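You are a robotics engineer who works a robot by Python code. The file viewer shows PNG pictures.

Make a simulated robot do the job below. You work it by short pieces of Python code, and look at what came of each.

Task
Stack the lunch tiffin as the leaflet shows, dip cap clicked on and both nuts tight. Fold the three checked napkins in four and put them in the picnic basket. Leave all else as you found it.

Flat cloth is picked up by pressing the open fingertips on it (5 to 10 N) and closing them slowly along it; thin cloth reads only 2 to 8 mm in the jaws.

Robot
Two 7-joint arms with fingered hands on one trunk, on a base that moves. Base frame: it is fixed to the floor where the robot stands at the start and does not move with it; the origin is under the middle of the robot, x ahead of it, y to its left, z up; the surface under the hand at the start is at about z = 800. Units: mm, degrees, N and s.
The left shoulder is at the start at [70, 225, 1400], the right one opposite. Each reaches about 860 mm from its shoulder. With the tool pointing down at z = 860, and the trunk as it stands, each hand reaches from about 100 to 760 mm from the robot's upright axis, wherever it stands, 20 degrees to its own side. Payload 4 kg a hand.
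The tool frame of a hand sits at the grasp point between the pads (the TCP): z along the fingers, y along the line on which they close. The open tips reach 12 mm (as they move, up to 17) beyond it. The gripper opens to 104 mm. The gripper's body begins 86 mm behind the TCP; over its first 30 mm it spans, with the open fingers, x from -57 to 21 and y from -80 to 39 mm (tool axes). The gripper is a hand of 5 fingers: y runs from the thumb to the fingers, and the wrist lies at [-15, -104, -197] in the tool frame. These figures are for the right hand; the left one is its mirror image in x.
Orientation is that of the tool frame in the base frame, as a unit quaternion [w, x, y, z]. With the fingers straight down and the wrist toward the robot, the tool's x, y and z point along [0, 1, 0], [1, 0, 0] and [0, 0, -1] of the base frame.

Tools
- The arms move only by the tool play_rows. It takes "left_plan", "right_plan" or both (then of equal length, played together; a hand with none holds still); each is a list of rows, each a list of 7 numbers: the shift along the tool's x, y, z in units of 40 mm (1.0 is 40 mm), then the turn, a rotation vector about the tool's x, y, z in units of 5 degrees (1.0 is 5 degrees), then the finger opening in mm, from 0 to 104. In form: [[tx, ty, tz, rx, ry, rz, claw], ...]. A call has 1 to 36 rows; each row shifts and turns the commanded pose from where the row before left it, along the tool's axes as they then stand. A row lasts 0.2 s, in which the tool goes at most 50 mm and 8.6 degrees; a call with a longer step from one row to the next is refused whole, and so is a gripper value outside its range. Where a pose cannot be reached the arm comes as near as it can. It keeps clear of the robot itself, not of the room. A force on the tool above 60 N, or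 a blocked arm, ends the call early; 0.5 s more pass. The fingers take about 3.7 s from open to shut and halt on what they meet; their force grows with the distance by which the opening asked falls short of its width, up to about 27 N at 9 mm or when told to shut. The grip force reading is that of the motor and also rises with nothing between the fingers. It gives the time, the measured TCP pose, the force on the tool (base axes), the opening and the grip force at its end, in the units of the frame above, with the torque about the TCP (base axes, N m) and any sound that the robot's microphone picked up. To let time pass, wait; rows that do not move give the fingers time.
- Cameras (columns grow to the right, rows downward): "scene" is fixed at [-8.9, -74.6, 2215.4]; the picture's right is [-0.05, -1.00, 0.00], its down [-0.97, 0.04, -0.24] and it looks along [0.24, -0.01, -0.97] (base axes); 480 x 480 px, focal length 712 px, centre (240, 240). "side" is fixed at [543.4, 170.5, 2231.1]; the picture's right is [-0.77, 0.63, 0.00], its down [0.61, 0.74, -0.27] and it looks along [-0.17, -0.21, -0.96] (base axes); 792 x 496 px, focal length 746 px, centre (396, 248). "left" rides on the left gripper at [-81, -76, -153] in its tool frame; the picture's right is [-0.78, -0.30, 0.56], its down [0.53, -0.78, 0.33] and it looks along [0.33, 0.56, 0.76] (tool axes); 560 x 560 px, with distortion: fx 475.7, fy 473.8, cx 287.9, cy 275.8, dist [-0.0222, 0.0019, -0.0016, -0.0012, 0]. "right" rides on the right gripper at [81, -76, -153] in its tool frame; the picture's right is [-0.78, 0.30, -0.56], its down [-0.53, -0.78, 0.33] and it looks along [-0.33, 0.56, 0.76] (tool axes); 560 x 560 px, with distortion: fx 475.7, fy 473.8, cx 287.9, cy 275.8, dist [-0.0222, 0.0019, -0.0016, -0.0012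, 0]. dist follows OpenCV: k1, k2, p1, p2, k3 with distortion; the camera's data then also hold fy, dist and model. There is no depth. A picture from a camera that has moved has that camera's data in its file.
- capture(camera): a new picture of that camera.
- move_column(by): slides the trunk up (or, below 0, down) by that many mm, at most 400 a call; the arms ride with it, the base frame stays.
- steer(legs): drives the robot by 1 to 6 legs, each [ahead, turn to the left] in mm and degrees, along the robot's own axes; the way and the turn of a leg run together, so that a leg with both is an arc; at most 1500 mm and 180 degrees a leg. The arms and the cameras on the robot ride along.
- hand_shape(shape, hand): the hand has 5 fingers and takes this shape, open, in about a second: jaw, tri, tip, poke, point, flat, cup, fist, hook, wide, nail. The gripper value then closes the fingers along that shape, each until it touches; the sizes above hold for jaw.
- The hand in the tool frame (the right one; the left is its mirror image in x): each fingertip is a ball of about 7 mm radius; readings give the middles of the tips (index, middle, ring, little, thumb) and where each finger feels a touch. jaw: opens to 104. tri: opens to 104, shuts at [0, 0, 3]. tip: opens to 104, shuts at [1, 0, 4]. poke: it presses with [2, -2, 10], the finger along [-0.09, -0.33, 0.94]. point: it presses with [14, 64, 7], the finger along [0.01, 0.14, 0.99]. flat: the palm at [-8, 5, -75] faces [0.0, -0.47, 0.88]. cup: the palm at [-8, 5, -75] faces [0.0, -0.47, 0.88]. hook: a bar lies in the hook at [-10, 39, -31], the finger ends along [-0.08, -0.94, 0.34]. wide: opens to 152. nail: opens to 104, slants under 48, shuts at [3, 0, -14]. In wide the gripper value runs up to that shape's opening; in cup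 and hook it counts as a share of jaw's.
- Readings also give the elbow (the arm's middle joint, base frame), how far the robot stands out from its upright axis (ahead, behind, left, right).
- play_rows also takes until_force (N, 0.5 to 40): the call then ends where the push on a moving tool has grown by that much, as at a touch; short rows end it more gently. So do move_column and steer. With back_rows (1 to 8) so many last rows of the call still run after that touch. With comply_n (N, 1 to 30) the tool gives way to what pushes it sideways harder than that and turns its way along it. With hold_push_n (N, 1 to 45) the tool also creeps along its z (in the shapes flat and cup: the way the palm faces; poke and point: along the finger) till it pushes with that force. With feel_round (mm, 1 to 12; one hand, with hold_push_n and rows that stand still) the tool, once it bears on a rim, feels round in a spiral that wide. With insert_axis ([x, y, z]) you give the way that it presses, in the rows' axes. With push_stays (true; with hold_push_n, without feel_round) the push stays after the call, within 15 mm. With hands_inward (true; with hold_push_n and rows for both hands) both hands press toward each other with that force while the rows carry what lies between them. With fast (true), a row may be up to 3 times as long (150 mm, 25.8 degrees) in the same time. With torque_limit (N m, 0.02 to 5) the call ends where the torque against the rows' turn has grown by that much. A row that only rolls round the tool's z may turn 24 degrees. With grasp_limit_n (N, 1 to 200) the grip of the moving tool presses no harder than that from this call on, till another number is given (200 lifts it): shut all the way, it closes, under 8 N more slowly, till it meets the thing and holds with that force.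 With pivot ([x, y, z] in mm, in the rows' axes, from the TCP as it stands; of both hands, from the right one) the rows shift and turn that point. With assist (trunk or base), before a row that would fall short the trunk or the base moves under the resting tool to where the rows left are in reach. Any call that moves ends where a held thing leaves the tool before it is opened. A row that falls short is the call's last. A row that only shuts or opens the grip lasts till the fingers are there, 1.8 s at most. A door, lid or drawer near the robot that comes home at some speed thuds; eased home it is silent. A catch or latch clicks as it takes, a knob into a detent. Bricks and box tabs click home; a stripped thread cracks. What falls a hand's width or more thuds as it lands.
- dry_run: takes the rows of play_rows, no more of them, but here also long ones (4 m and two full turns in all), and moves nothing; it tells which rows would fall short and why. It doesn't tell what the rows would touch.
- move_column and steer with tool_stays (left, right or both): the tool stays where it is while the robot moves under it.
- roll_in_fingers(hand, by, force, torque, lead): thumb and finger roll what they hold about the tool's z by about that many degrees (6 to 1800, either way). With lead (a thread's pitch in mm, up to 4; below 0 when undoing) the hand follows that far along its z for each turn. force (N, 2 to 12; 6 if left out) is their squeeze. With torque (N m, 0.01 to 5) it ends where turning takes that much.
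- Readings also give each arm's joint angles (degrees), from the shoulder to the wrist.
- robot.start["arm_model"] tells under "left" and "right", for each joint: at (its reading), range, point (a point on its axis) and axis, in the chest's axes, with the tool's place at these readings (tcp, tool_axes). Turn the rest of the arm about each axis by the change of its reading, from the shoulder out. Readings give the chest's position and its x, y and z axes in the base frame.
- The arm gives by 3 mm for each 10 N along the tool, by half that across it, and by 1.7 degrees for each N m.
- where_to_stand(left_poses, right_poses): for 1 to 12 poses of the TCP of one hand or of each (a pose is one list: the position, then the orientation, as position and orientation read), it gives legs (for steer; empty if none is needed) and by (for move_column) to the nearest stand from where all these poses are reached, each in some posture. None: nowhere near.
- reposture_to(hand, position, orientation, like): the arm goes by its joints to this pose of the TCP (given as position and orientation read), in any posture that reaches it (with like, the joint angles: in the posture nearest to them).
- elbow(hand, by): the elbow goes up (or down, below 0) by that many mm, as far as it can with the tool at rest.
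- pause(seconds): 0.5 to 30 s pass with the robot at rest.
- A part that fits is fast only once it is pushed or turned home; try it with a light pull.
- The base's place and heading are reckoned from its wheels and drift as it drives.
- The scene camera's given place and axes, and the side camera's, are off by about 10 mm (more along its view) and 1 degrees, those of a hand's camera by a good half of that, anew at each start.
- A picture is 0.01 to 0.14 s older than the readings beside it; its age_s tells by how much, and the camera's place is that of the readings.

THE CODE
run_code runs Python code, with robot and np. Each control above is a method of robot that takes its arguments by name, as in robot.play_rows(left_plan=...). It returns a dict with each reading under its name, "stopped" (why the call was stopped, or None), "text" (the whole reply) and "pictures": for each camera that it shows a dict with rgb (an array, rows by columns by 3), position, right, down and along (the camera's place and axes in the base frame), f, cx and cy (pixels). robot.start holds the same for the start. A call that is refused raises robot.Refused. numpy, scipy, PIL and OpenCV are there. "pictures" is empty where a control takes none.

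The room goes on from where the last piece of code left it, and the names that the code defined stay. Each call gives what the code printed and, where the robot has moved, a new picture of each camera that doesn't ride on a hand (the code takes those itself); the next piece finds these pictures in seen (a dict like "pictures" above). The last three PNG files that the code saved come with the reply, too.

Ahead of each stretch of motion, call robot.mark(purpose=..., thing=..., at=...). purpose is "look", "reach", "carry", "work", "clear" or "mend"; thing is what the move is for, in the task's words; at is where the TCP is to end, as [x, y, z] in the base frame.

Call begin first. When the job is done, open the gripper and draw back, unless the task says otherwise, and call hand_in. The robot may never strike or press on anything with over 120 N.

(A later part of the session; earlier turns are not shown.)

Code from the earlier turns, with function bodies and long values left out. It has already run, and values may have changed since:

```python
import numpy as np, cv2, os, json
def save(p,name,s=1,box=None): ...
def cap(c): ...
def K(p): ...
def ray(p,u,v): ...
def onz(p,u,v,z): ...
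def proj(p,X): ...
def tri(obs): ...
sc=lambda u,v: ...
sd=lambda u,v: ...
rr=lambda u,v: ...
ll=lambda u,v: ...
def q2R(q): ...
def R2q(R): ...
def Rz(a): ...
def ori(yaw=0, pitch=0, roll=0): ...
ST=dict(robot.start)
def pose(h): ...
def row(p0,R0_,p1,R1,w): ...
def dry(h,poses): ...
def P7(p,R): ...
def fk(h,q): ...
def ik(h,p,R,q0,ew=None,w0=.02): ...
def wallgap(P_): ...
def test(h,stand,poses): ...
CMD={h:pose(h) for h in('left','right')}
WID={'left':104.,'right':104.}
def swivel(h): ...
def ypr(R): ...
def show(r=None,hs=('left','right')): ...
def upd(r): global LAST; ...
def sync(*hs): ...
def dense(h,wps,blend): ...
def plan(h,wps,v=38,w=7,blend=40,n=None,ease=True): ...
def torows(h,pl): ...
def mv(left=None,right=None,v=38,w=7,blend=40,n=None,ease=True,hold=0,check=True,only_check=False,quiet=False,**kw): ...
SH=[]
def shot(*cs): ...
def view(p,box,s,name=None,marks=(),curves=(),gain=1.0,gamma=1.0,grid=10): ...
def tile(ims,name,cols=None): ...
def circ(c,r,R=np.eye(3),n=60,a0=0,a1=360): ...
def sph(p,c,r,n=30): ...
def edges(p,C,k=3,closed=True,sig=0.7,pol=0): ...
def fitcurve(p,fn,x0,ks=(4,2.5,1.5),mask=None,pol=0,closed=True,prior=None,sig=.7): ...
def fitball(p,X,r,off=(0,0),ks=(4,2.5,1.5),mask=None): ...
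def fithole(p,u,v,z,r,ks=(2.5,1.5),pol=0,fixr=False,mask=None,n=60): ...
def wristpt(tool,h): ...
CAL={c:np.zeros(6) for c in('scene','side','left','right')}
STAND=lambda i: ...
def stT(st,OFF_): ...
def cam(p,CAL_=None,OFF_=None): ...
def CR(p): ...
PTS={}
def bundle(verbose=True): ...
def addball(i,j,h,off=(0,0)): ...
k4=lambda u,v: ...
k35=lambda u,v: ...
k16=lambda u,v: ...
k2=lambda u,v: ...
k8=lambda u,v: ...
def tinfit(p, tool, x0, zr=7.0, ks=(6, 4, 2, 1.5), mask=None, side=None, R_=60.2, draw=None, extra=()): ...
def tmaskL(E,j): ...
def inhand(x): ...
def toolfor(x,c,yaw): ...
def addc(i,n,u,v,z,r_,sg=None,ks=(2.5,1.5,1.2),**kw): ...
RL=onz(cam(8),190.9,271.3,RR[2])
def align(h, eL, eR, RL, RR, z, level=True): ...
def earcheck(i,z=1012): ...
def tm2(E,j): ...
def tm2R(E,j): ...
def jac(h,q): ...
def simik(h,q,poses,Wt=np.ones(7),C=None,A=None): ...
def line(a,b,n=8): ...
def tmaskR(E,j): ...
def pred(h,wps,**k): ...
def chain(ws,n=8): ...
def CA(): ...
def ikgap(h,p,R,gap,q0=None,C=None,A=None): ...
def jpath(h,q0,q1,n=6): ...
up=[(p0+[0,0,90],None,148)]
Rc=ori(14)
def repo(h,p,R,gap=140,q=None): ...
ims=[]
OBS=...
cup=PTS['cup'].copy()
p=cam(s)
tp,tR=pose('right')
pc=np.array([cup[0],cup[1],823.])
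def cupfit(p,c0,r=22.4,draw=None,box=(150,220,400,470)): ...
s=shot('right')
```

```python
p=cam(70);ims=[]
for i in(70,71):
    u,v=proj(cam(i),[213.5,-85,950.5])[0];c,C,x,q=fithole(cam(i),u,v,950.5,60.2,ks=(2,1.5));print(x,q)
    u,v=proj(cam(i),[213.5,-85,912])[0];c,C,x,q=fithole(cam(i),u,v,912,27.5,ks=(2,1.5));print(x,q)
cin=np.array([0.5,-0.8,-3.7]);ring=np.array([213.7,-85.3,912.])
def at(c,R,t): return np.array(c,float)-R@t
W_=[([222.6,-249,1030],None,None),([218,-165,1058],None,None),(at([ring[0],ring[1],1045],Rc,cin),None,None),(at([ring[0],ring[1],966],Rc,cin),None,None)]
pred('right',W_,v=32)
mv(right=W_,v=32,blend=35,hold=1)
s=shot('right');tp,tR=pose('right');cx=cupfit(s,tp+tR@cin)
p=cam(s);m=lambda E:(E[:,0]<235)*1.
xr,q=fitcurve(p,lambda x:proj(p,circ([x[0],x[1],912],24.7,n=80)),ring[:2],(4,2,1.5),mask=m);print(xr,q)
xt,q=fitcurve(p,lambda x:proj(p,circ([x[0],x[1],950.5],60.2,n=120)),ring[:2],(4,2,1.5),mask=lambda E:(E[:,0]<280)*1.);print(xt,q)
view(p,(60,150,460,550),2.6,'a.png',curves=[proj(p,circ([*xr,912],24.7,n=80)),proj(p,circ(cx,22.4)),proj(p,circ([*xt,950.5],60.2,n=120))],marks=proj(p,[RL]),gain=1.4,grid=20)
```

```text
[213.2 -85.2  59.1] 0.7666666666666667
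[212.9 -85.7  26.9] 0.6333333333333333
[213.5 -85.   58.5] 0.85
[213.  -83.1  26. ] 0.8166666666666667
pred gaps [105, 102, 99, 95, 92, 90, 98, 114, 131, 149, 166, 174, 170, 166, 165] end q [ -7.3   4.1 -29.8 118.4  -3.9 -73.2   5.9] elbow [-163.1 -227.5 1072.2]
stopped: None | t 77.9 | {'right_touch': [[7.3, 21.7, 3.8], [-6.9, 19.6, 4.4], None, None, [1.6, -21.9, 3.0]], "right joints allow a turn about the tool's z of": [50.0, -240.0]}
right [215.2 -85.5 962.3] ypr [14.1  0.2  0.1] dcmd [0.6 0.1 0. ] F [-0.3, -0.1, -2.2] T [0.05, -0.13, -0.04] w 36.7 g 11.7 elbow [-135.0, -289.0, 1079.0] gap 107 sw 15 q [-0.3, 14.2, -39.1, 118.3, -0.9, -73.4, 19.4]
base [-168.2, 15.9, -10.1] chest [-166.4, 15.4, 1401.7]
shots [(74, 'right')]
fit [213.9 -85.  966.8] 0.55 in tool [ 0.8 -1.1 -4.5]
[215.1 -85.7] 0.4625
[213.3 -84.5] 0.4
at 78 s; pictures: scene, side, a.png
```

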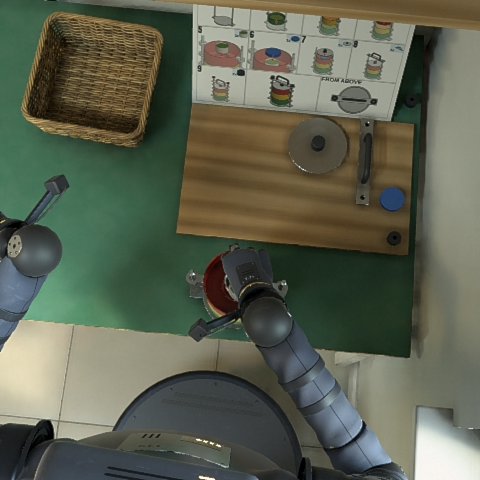

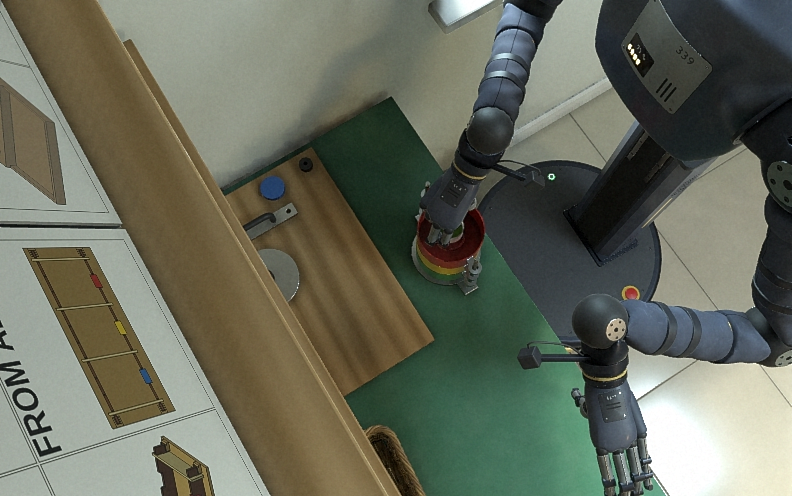

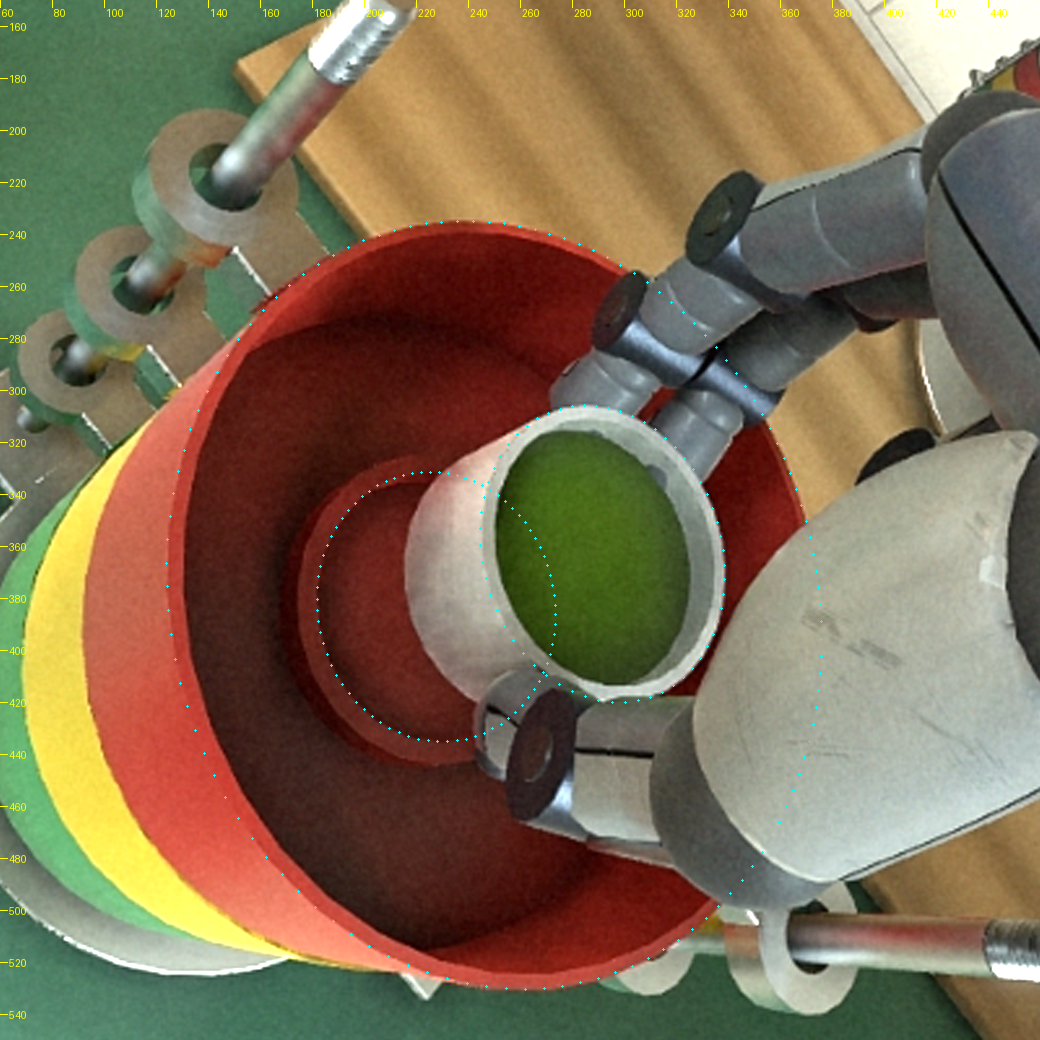

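```python
p0=CMD['right'][0]+[-0.6,0.3,0]
mv(right=[([p0[0],p0[1],941],None,None)],v=14)
r=mv(right=[([p0[0],p0[1],919],None,None)],v=2.5,ease=False,until_force=5)
s=shot('right');tp,tR=pose('right');cx=cupfit(s,tp+tR@cin);p=cam(s)
view(p,(130,220,400,490),3.8,'a.png',curves=[proj(p,circ([213.3,-84.6,914.5],24.4,n=80)),proj(p,circ(cx,22.4))],gain=1.5,grid=20)
```

```text
stopped: None | t 79.2 | {'right_touch': [[8.0, 20.8, 3.6], [-6.8, 19.9, 4.7], None, None, [1.4, -22.0, 2.7]], "right joints allow a turn about the tool's z of": [40.0, -240.0]}
right [214.4 -85.4 941.4] ypr [14.   0.3  0. ] dcmd [ 0.4 -0.1  0.4] F [-1.0, -0.5, -2.4] T [0.14, -0.26, 0.09] w 36.7 g 12.2 elbow [-142.0, -289.0, 1079.0] gap 106 sw 14 q [-1.4, 14.5, -39.3, 115.3, -1.7, -69.4, 19.7]
base [-168.2, 15.9, -10.1] chest [-166.4, 15.4, 1401.7]
stopped: stopped in row 8 (right hand): the force on the tool changed by as much as was asked; the commanded pose now lies on the row's line, as far along as the tool got | t 81.2 | {'right_touch': [[8.6, 19.7, 4.4], [-7.4, 20.4, 2.3], None, None, [0.9, -23.2, 2.6]], "right joints allow a turn about the tool's z of": [40.0, -240.0], 'stopped in row 8 (right hand)': "the force on the tool changed by as much as was asked; the commanded pose now lies on the row's line, as far along as the tool got"}
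right [214.2 -84.9 929.1] ypr [14.   0.3  0. ] dcmd [0. 0. 0.] F [1.0, -0.8, -0.2] T [0.07, 0.0, 0.13] w 37.0 g 11.7 elbow [-144.0, -288.0, 1079.0] gap 107 sw 14 q [-1.9, 14.5, -39.5, 113.3, -2.2, -67.0, 19.9]
base [-168.2, 15.9, -10.1] chest [-166.8, 15.4, 1401.6]
shots [(75, 'right')]
fit [212.8 -84.7 933.6] 0.85 in tool [ 0.6 -1.3 -4.5]
at 81 s; pictures: scene, side, a.png
```

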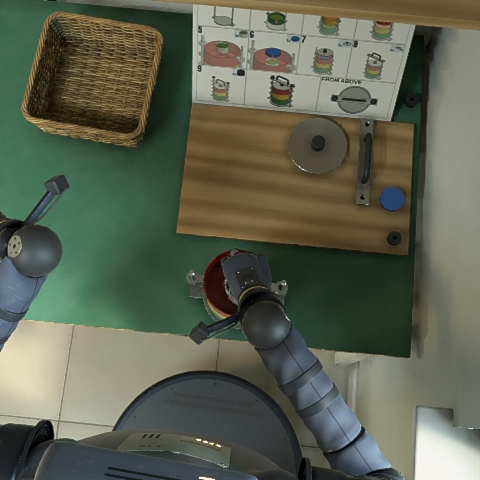

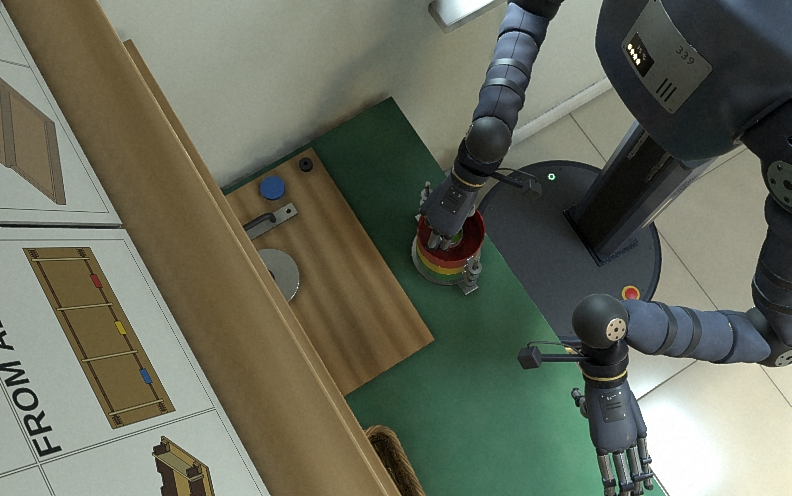

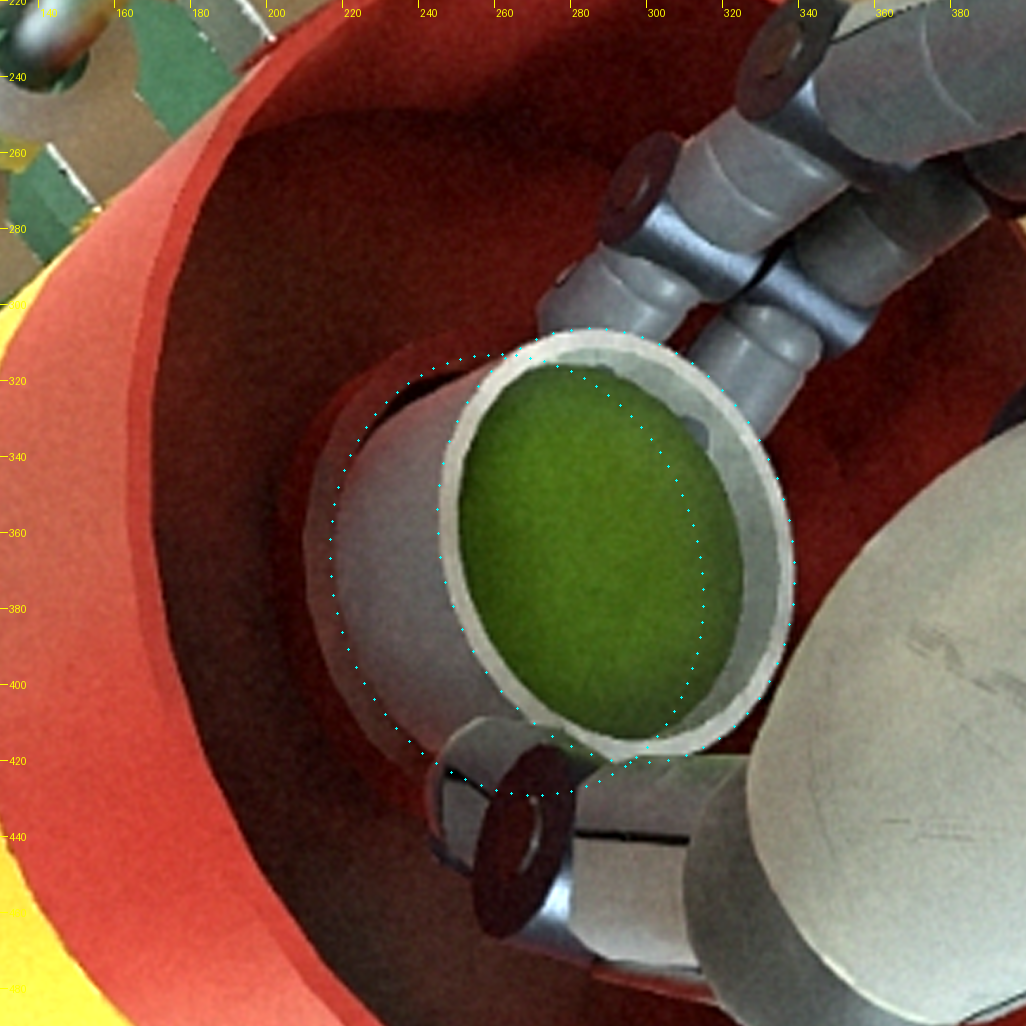

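```python
S_=cam(70);D_=cam(71)
tile([view(SH[70],(370,0,480,250),4,gain=1.8,grid=20),view(SH[70],(330,230,480,480),4,gain=1.3,grid=20)],'a.png')
tile([view(SH[3],(300,0,560,260),3,gain=2,grid=20),view(SH[11],(300,0,560,260),3,gain=2,grid=20)],'b.png')
view(SH[67-1+2],(380,0,620,200),5,'c.png',gain=1.2,grid=20)
print('table edge',[onz(cam(3),*k16(u,v),803) for u,v in [(250,893),(400,610),(500,430),(593,255),(575,228)]])
print([onz(S_,u,v,803) for u,v in[(411,357),(415,260),(419,130)]],[onz(D_,u,v,803) for u,v in[(391,97),(225,191)]])
```

```text
table edge [array([ 259.1, -444.6,  803. ]), array([ 406.6, -462.2,  803. ]), array([ 550.3, -482.6,  803. ]), array([ 758.5, -509. ,  803. ]), array([ 769.8, -484.9,  803. ])]
[array([  78.5, -420.7,  803. ]), array([ 270.8, -446.5,  803. ]), array([ 548.8, -480.9,  803. ])] [array([  81.3, -415.2,  803. ]), array([ 473.8, -467.6,  803. ])]
at 81 s; pictures: a.png, b.png, c.png
```

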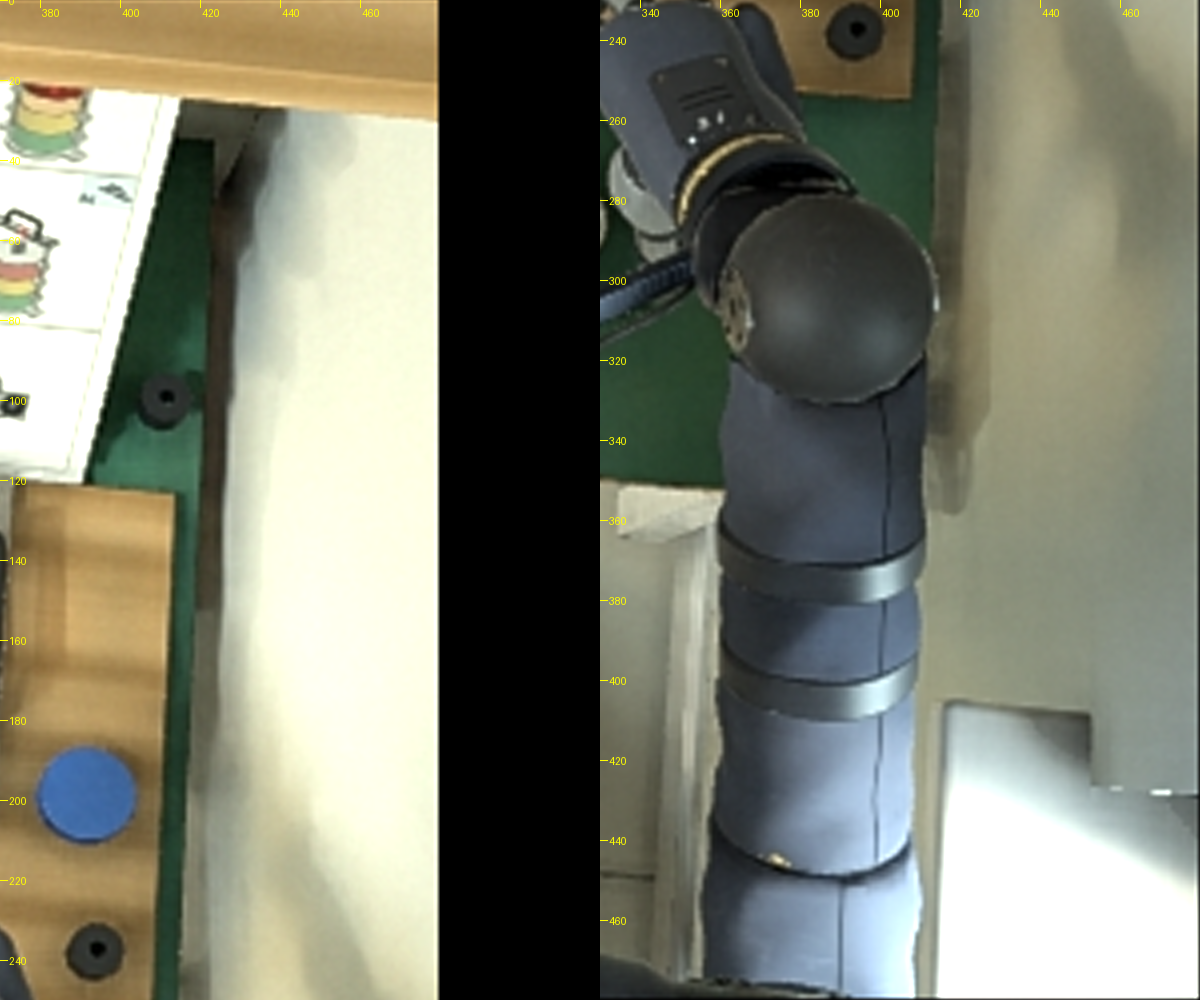

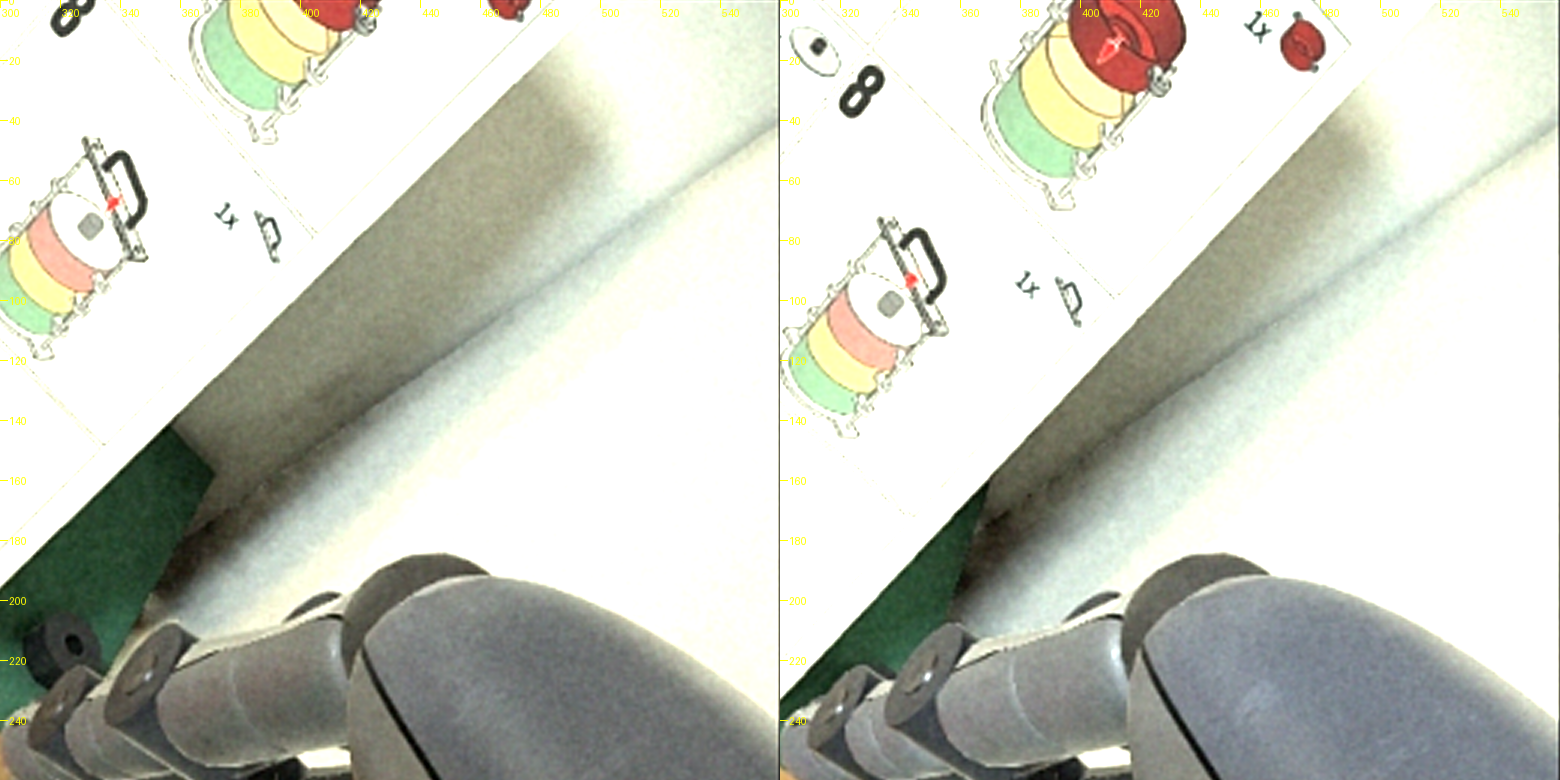

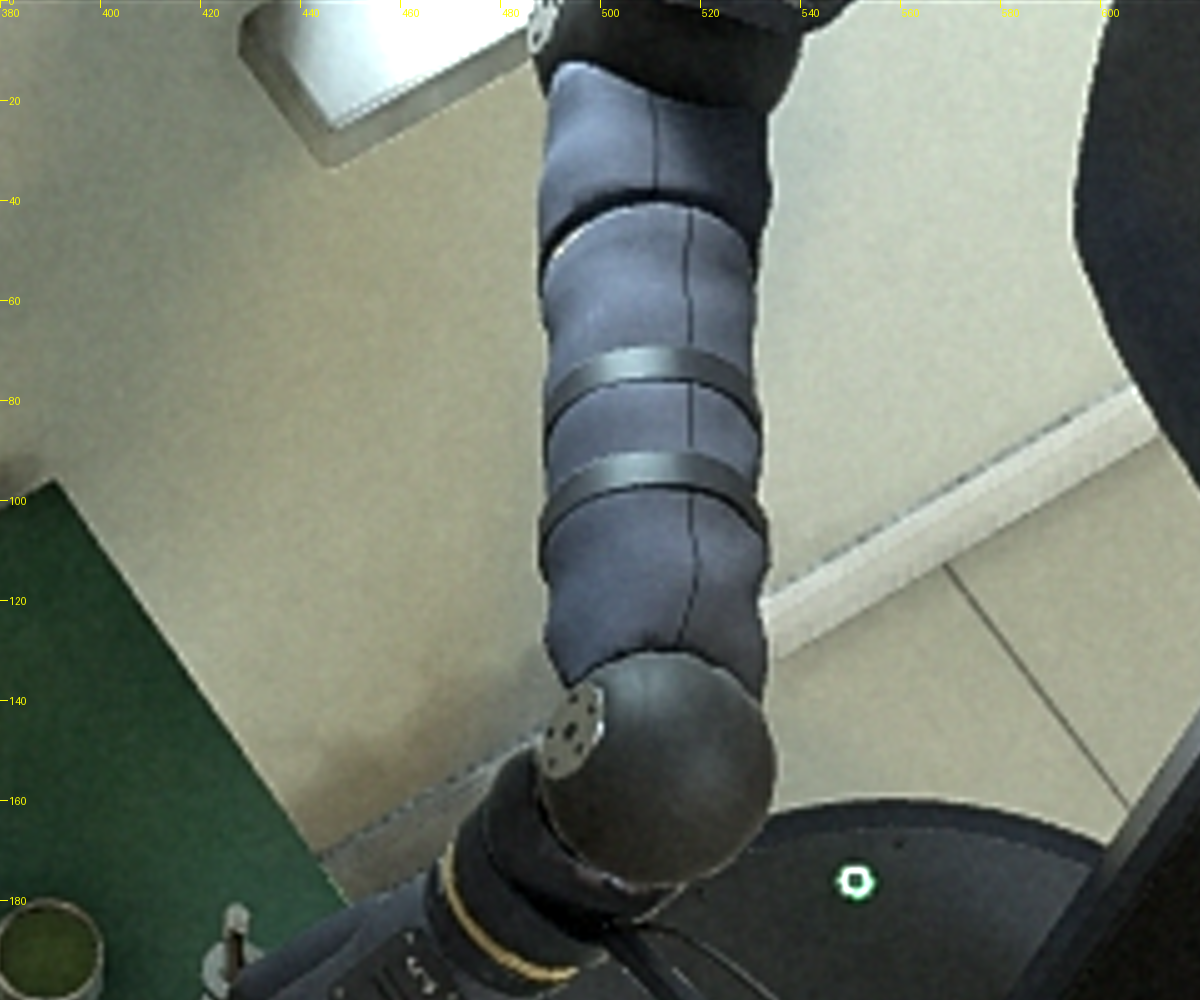

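```python
A_=[];b_=[]
for i,L in[(3,[(365,176),(559,42),(450,117)]),(11,[(370,171),(559,42)]),(70,[(424.5,49),(436,29)])]:
    for u,v in L:
        o,d=ray(cam(i),u,v);n=np.array([d[1],-d[0]]);n/=np.linalg.norm(n);A_.append(n);b_.append(n@o[:2])
xy=np.linalg.lstsq(np.array(A_),np.array(b_),rcond=None)[0];print('corner',xy,np.array(A_)@xy-b_)
for z in(60,80,100,120): print(z,[onz(D_,u,v,z) for u,v in[(444,171),(605,76.5)]],[onz(S_,u,v,z) for u,v in[(359,363),(355,479)]])
print('floor',[onz(D_,u,v,0) for u,v in[(537,131),(611,88)]],[onz(S_,u,v,0) for u,v in[(347,366),(343,479)]])
print('sill',tri([(D_,446.5,25),(S_,416.5,405.5)]),onz(D_,435,9,1018),onz(D_,428,9,995),onz(S_,452,408.5,1018))
```

```text
corner [ 775.5 -533.2] [ 0.9 -0.7  0.3  3.3  0.3 -1.1 -2.9]
60 [array([-125.2, -420.7,   60. ]), array([-737.9, -337.3,   60. ])] [array([ 111.5, -447.7,   60. ]), array([-216.2, -411.5,   60. ])]
80 [array([-119. , -415.2,   80. ]), array([-726. , -332.6,   80. ])] [array([ 110.4, -444.2,   80. ]), array([-214.2, -408.4,   80. ])]
100 [array([-112.8, -409.8,  100. ]), array([-714.2, -327.9,  100. ])] [array([ 109.3, -440.7,  100. ]), array([-212.3, -405.2,  100. ])]
120 [array([-106.6, -404.3,  120. ]), array([-702.3, -323.2,  120. ])] [array([ 108.2, -437.2,  120. ]), array([-210.3, -402.1,  120. ])]
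floor [array([-466.4, -350.1,    0. ]), array([-759.1, -308.3,    0. ])] [array([ 107. , -420.7,    0. ]), array([-220.7, -385.5,    0. ])]
sill (array([ -12.3, -365.6, 1035.4]), [0.6, 0.6]) [ -26.  -413.3 1018. ] [ -26.8 -432.9  995. ] [ -19.5 -426.7 1018. ]
at 81 s; pictures: none, as the robot has not moved
```

```python
cp=PTS['cap'].copy();print(cp)
p0=CMD['right'][0].copy();Rk=ori(-22)
up=[(p0+[0,0,60],None,None),(p0+[45,-12,100],None,None)]
pred('right',up+[([380,-250,1000],ori(-10),None),([cp[0],cp[1],900],Rk,None)])
qa=simik('right',ST['right_joint angles'],plan('right',up))[-1][0]
qb,e=ikgap('right',np.array([cp[0],cp[1]+4,900]),Rk,115,qa);print(qb,e);jpath('right',qa,qb,8)
o=simik('right',qb,chain([([cp[0],cp[1],900],Rk),([cp[0],cp[1],820],Rk),([cp[0],cp[1],900],Rk),([300,-150,1030],ori(0)),([213,-85,1030],ori(0)),([213,-85,935],ori(0))],4));print([round(wallgap(e)) for q,e in o],o[3],o[-1])
```

```text
[ 397.1 -407.5  818.9]
pred gaps [108, 110, 117, 119, 115, 112, 110, 108, 105, 98, 89, 82, 77, 73, 71] end q [ 23.7  18.3 -12.   67.9   9.7 -53.6  19.7] elbow [ -12.3 -341.3 1121.4]
[ 22.6   9.7   0.9  68.4   3.  -54.8   9.3] 0.00011842103029849906
[ 259.  -97. 1029.] [14.  0.  0.] elbow [ -74. -282. 1083.] 122
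[ 294. -132. 1014.] [9. 1. 1.] elbow [ -65. -284. 1086.] 121
[ 325. -171.  999.] [4. 1. 2.] elbow [ -56. -286. 1089.] 120
[ 350. -212.  984.] [-0.  1.  2.] elbow [ -47. -288. 1091.] 120
[ 370. -253.  969.] [-5.  1.  2.] elbow [ -38. -290. 1095.] 119
[ 384. -295.  953.] [-9.  1.  2.] elbow [ -30. -292. 1098.] 118
[ 393. -334.  937.] [-14.   1.   2.] elbow [ -21. -294. 1102.] 117
[ 397. -371.  919.] [-18.   1.   1.] elbow [ -13. -296. 1105.] 116
[ 397. -403.  900.] [-22.   0.   0.] elbow [  -5. -298. 1109.] 115
[115, 116, 118, 119, 118, 116, 114, 113, 131, 150, 171, 196, 201, 207, 212, 216, 209, 202, 197, 193] (array([ 26.2,   8.8,   0.4,  48. ,   2.6, -37.9,   8.8]), array([  13.7, -296.5, 1118.2])) (array([-11.2,  -0.7, -30.1, 113.8, -17.8, -69.1,  18.6]), array([-181.2, -196.1, 1074.9]))
at 81 s; pictures: none, as the robot has not moved
```

```python
robot.mark(purpose='clear',thing='dip cup',at=[259,-97,1029])
mv(right=[(None,None,56)],hold=1,quiet=True)
s=shot('right');cupA=cupfit(s,[213,-84.7,933])
robot.mark(purpose='reach',thing='dip cap',at=[397,-408,821])
mv(right=up+[([375,-250,1000],ori(-10),None),([cp[0],cp[1],920],Rk,70),([cp[0],cp[1],858],Rk,70)],blend=45,hold=1)
s=shot('right','scene','side');ims=[];addc(s[0]['id'],'cap',*proj(cam(s[0]),cp)[0],cp[2],24.2,ks=(4,2,1.5))
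p=cam(s[0]);tp,tR=pose('right');view(p,(100,200,400,500),3.3,'b.png',curves=[proj(p,circ(cp,24.2)),proj(p,circ(cp-[0,0,9],24.2))]+[sph(p,tp+tR@np.array(t),7) for t in ST['right_fingertips']],gain=1.3,grid=20)
save(s[0],'a.png',1.6)
```

```text
shots [(76, 'right')]
fit [214.8 -84.3 933.9] 0.98 in tool [ 0.4  1.3 -5.3]
stopped: None | t 86.4 | {"right joints allow a turn about the tool's z of": [70.0, -60.0]}
right [ 398.1 -407.7  857.8] ypr [-21.9  -0.   -0.2] dcmd [ 1.  -0.2 -0.2] F [0.3, 0.0, -0.1] T [0.0, 0.21, -0.05] w 69.2 g 0.0 elbow [-4.0, -331.0, 1121.0] gap 83 sw 25 q [24.6, 16.1, -11.9, 58.6, 8.7, -45.5, 18.5]
base [-168.2, 15.9, -10.1] chest [-166.4, 15.2, 1401.7]
shots [(77, 'right'), (78, 'scene'), (79, 'side')]
cap 77 [241.9 378.3] [ 397.7 -407.3   24.3] 0.9
at 86 s; pictures: scene, side, b.png, a.png
```

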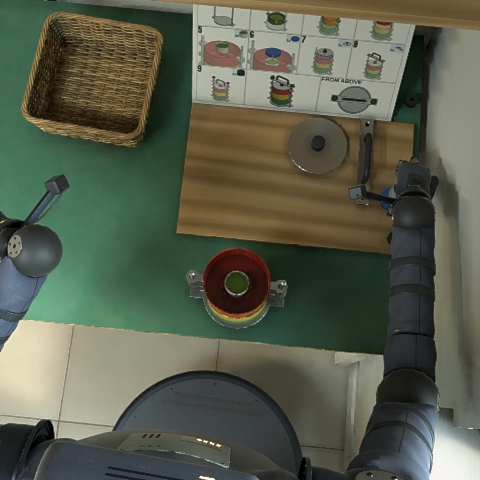

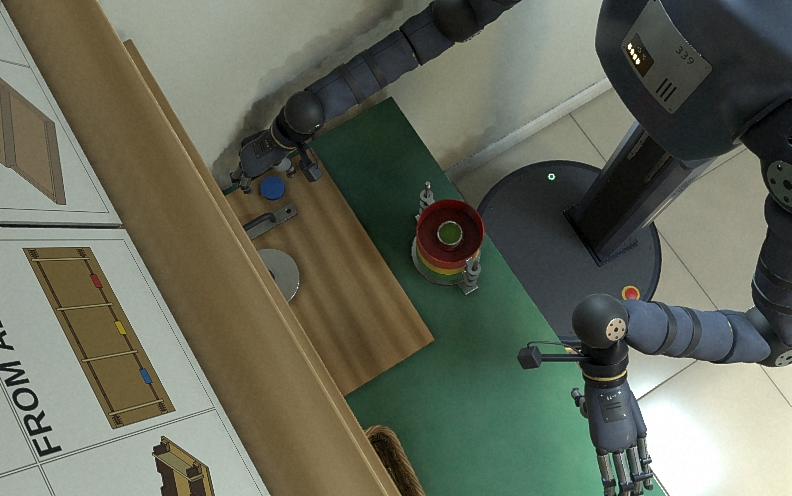

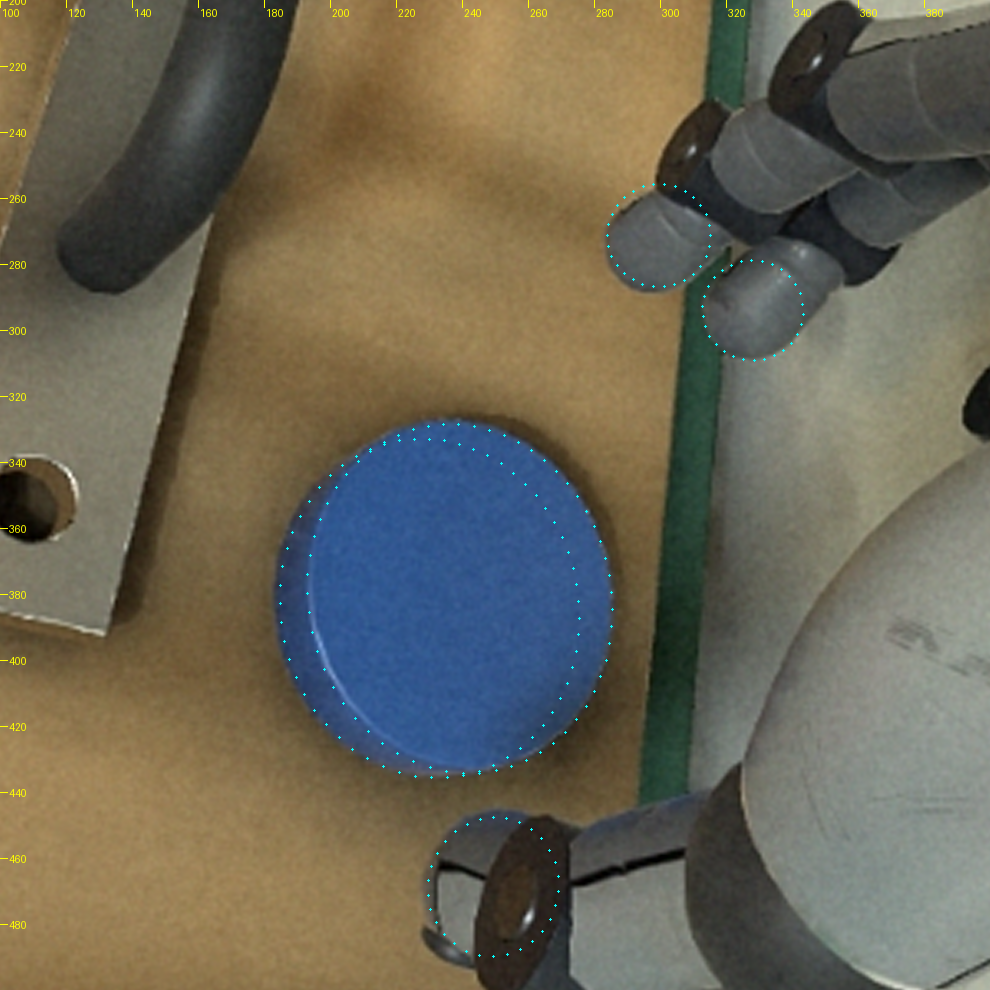

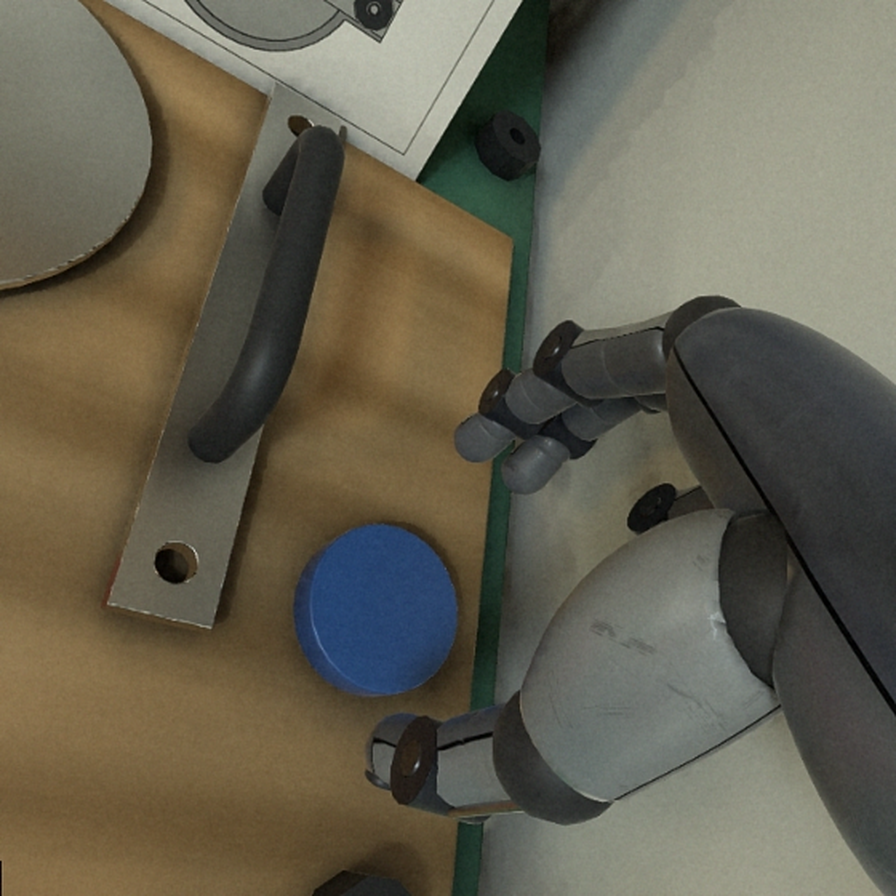

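```python
i=77;addc(i,'hnear',110,351.5,815.7,5,ks=(3,2,1.5));OBS+=[(i,'nut2h',323,84.5,1.),(3,'nut2h',325,215,1.),(70,'nut2h',411.7,99,.4),(70,'nut1h',394,237.3,.4),(i,'lfN2',234,8,1.5)]
bundle(False);print([(n,PTS[n]) for n in('cap','nut2h','nut1h','hnear','hfar','lid')]);cp=PTS['cap'].copy()
pk=np.array([cp[0]-0.8,cp[1],821.])
mv(right=[(pk+[0,0,8],Rk,64)],v=18,quiet=True)
r=mv(right=[(pk,Rk,64)],v=3,ease=False,until_force=5,hold=1)
mv(right=[(None,None,32)],hold=3,grasp_limit_n=15);print(ST['right_fingertips'])
robot.mark(purpose='carry',thing='dip cap',at=[214,-85,940])
mv(right=[(pk+[0,0,25],None,None)],v=14)
s=shot('right');cupfit(s,cp+[0,0,25],r=24.3,draw='a.png');print(ST['right_fingertips'])
```

```text
hnear 77 [109.7 351.2] [ 403.  -347.7    5.2] 0.83
[('cap', array([ 397.5, -407.6,  818.5])), ('nut2h', array([ 615.3, -469.3,  812.9])), ('nut1h', array([ 314.9, -403.8,  823.2])), ('hnear', array([ 402.6, -347.8,  815.6])), ('hfar', array([ 561. , -369.2,  814.7])), ('lid', array([ 517.9, -262.4,  816. ]))]
stopped: None | t 88.6 | {"right joints allow a turn about the tool's z of": [60.0, -40.0]}
right [ 397.6 -407.8  820.5] ypr [-21.9  -0.   -0.2] dcmd [ 0.9 -0.2 -0.5] F [0.8, 1.7, -2.2] T [-0.19, 0.03, -0.11] w 63.6 g 0.0 elbow [9.0, -323.0, 1124.0] gap 92 sw 24 q [26.7, 14.3, -12.4, 48.2, 8.1, -37.4, 17.9]
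base [-168.2, 15.9, -10.1] chest [-166.4, 15.3, 1401.7]
stopped: None | t 90.2 | {'left_mean force': [0.74, -0.86, 1.0], 'right_mean force': [0.89, 1.56, -1.86], 'right_touch': [[7.6, 22.6, 3.9], [-6.8, 22.6, 4.4], None, None, [0.4, -24.2, 2.5]], "right joints allow a turn about the tool's z of": [60.0, -40.0]}
right [ 397.4 -407.6  820.5] ypr [-21.9  -0.   -0.2] dcmd [ 0.7 -0.  -0.5] F [1.0, 1.4, -1.6] T [-0.18, 0.08, -0.08] w 40.9 g 15.1 elbow [9.0, -323.0, 1124.0] gap 92 sw 24 q [26.7, 14.3, -12.4, 48.3, 8.1, -37.5, 17.9]
base [-168.2, 15.9, -10.1] chest [-166.5, 15.3, 1401.7]
[[9.1, 27.5, 3.7], [-9.1, 27.1, 2.7], [-24.1, -6.7, -62.5], [-35.4, -6.4, -67.5], [-0.8, -28.6, 3.3]]
stopped: None | t 91.4 | {'right_touch': [[6.6, 23.1, 3.3], [-7.3, 22.4, 3.9], None, None, [-0.2, -23.7, 2.7]], "right joints allow a turn about the tool's z of": [70.0, -50.0]}
right [ 396.6 -408.1  845.4] ypr [-22.   -0.   -0.2] dcmd [-0.1 -0.5 -0.6] F [0.5, 2.9, -2.6] T [-0.4, 0.0, -0.31] w 40.9 g 15.1 elbow [-2.0, -328.0, 1121.0] gap 86 sw 24 q [24.9, 15.6, -11.8, 55.8, 8.4, -43.1, 18.3]
base [-168.2, 15.9, -10.1] chest [-166.5, 15.3, 1401.7]
shots [(80, 'right')]
fit [ 397.2 -409.6  841.2] 0.48 in tool [-1.2  1.1  4.2]
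[[9.1, 27.5, 3.7], [-9.1, 27.1, 2.7], [-24.9, -5.4, -64.7], [-37.4, -5.1, -71.3], [-0.8, -28.6, 3.3]]
at 91 s; pictures: scene, side, a.png
```

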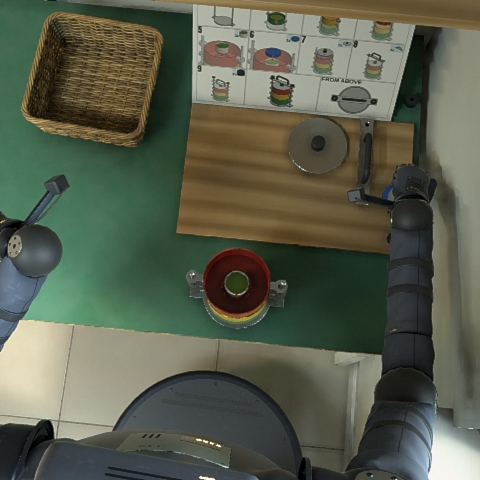

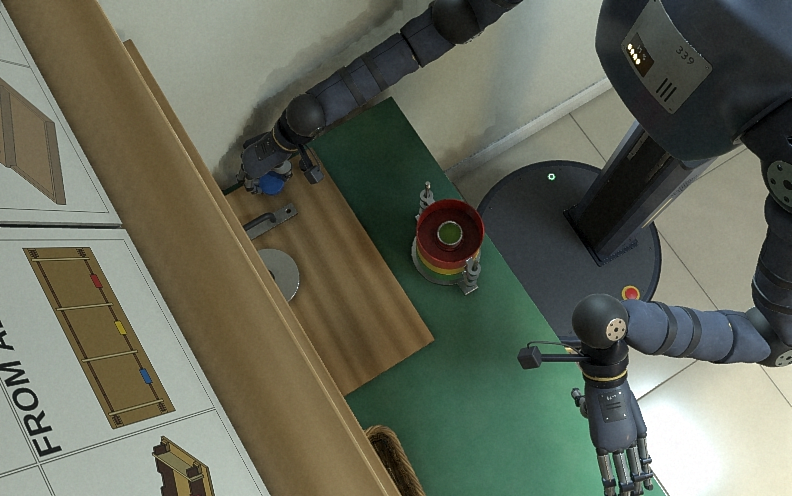

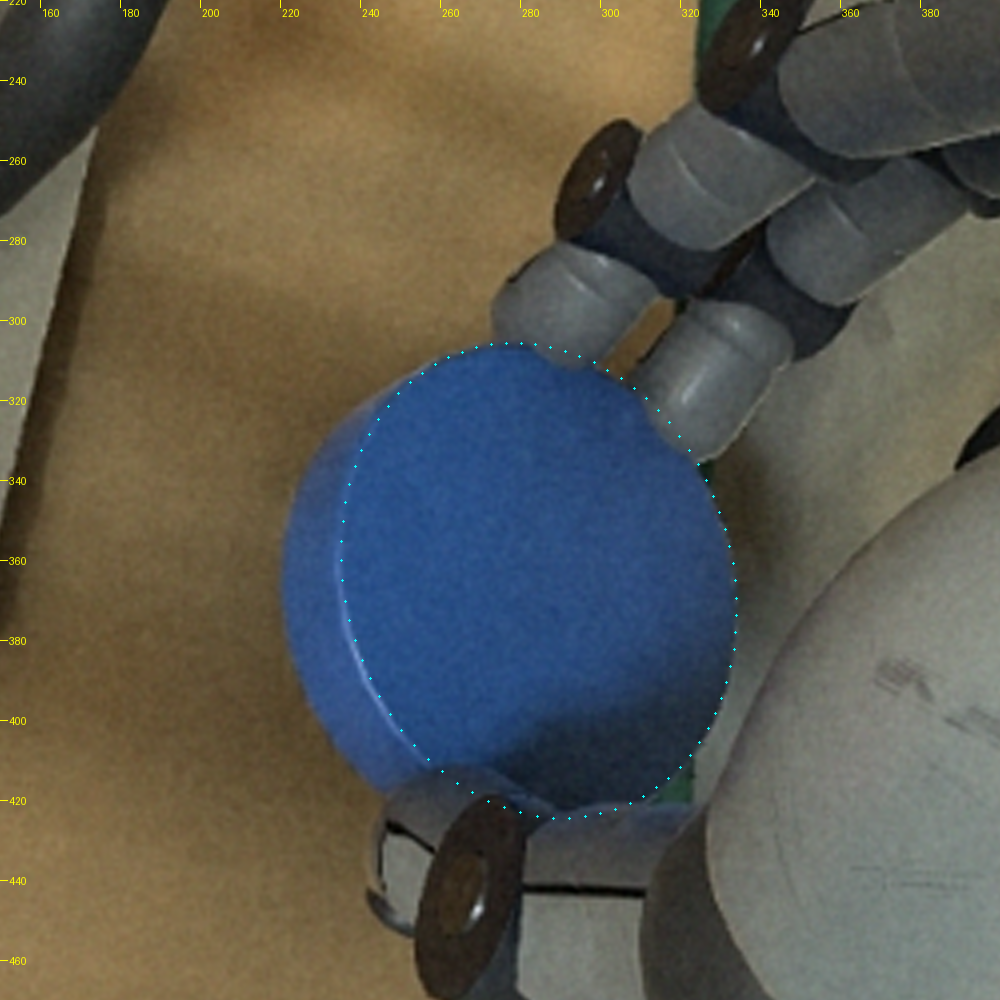

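```python
kin=np.array([0,0,2.]);Rt=ori(0)
for i in(78,79):
    u,v=proj(cam(i),[214.8,-84.4,933.3])[0];c,C,x,q=fithole(cam(i),u,v,933.3,22.4,ks=(2,1.5));print(x,q)
W_=[([392,-395,910],None,None),([335,-190,1020],ori(-8),None),([275,-95,1030],Rt,None),([214.8,-84.4,1025],Rt,None),([214.8,-84.4,980],Rt,None)]
pred('right',W_)
mv(right=W_,blend=40,hold=1)
s=shot('right');tp,tR=pose('right');p=cam(s)
def zfit(p,c0,r,mask=None,freer=False,ks=(4,2.5,1.5)):
    x,q=fitcurve(p,lambda x:proj(p,circ([x[0],x[1],c0[2]],x[2],n=90)),[c0[0],c0[1],r],ks,mask=mask,prior=[0,0,0.01 if freer else 10]);return np.array([x[0],x[1],c0[2]]),x[2],q
ck,r_,q=zfit(p,tp+tR@kin,24.0,freer=True);print('cap',ck,r_,q,tR.T@(ck-tp))
cu,r2,q=zfit(p,[214.8,-84.4,933.3],22.4,mask=lambda E:(E[:,0]<232)*1.);print('cup',cu,q)
view(p,(130,240,380,490),4,'a.png',curves=[proj(p,circ(ck,r_)),proj(p,circ(cu,r2)),proj(p,circ([213.3,-84.6,914.5],24.4))],gain=1.4,grid=20)
p=cam(76);cu76,r2,q=zfit(p,[214.8,-84.4,933.3],22.4,freer=True);print(cu76,r2,q)
```

```text
[214.7 -84.6  23.2] 0.9666666666666667
[215.3 -84.5  23.2] 0.9666666666666667
pred gaps [83, 79, 81, 87, 95, 103, 113, 125, 136, 146, 156, 160, 153, 145, 143] end q [ -2.    8.2 -39.4 120.1 -13.3 -81.2  29.5] elbow [-138.8 -252.8 1073. ]
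stopped: None | t 95.1 | {'right_touch': [[6.5, 22.5, 4.2], [-7.1, 22.6, 3.4], None, None, [-0.1, -24.1, 2.6]], "right joints allow a turn about the tool's z of": [50.0, -250.0]}
right [214.9 -84.6 979.4] ypr [ 0.2 -0.2 -0. ] dcmd [ 0.1 -0.2 -0.6] F [0.4, 0.5, -0.7] T [-0.1, 0.02, -0.08] w 40.9 g 15.1 elbow [-111.0, -295.0, 1081.0] gap 105 sw 17 q [4.4, 14.9, -46.5, 120.0, -9.5, -83.0, 38.9]
base [-168.2, 15.9, -10.1] chest [-166.8, 15.3, 1401.8]
shots [(81, 'right')]
cap [214.2 -85.2 977.4] 23.922574307382167 0.4666666666666667 [-0.6 -0.7  2. ]
cup [215.1 -84.4 933.3] 0.4444444444444444
[215.1 -84.6 933.3] 22.4849858014651 0.9777777777777777
at 95 s; pictures: scene, side, a.png
```

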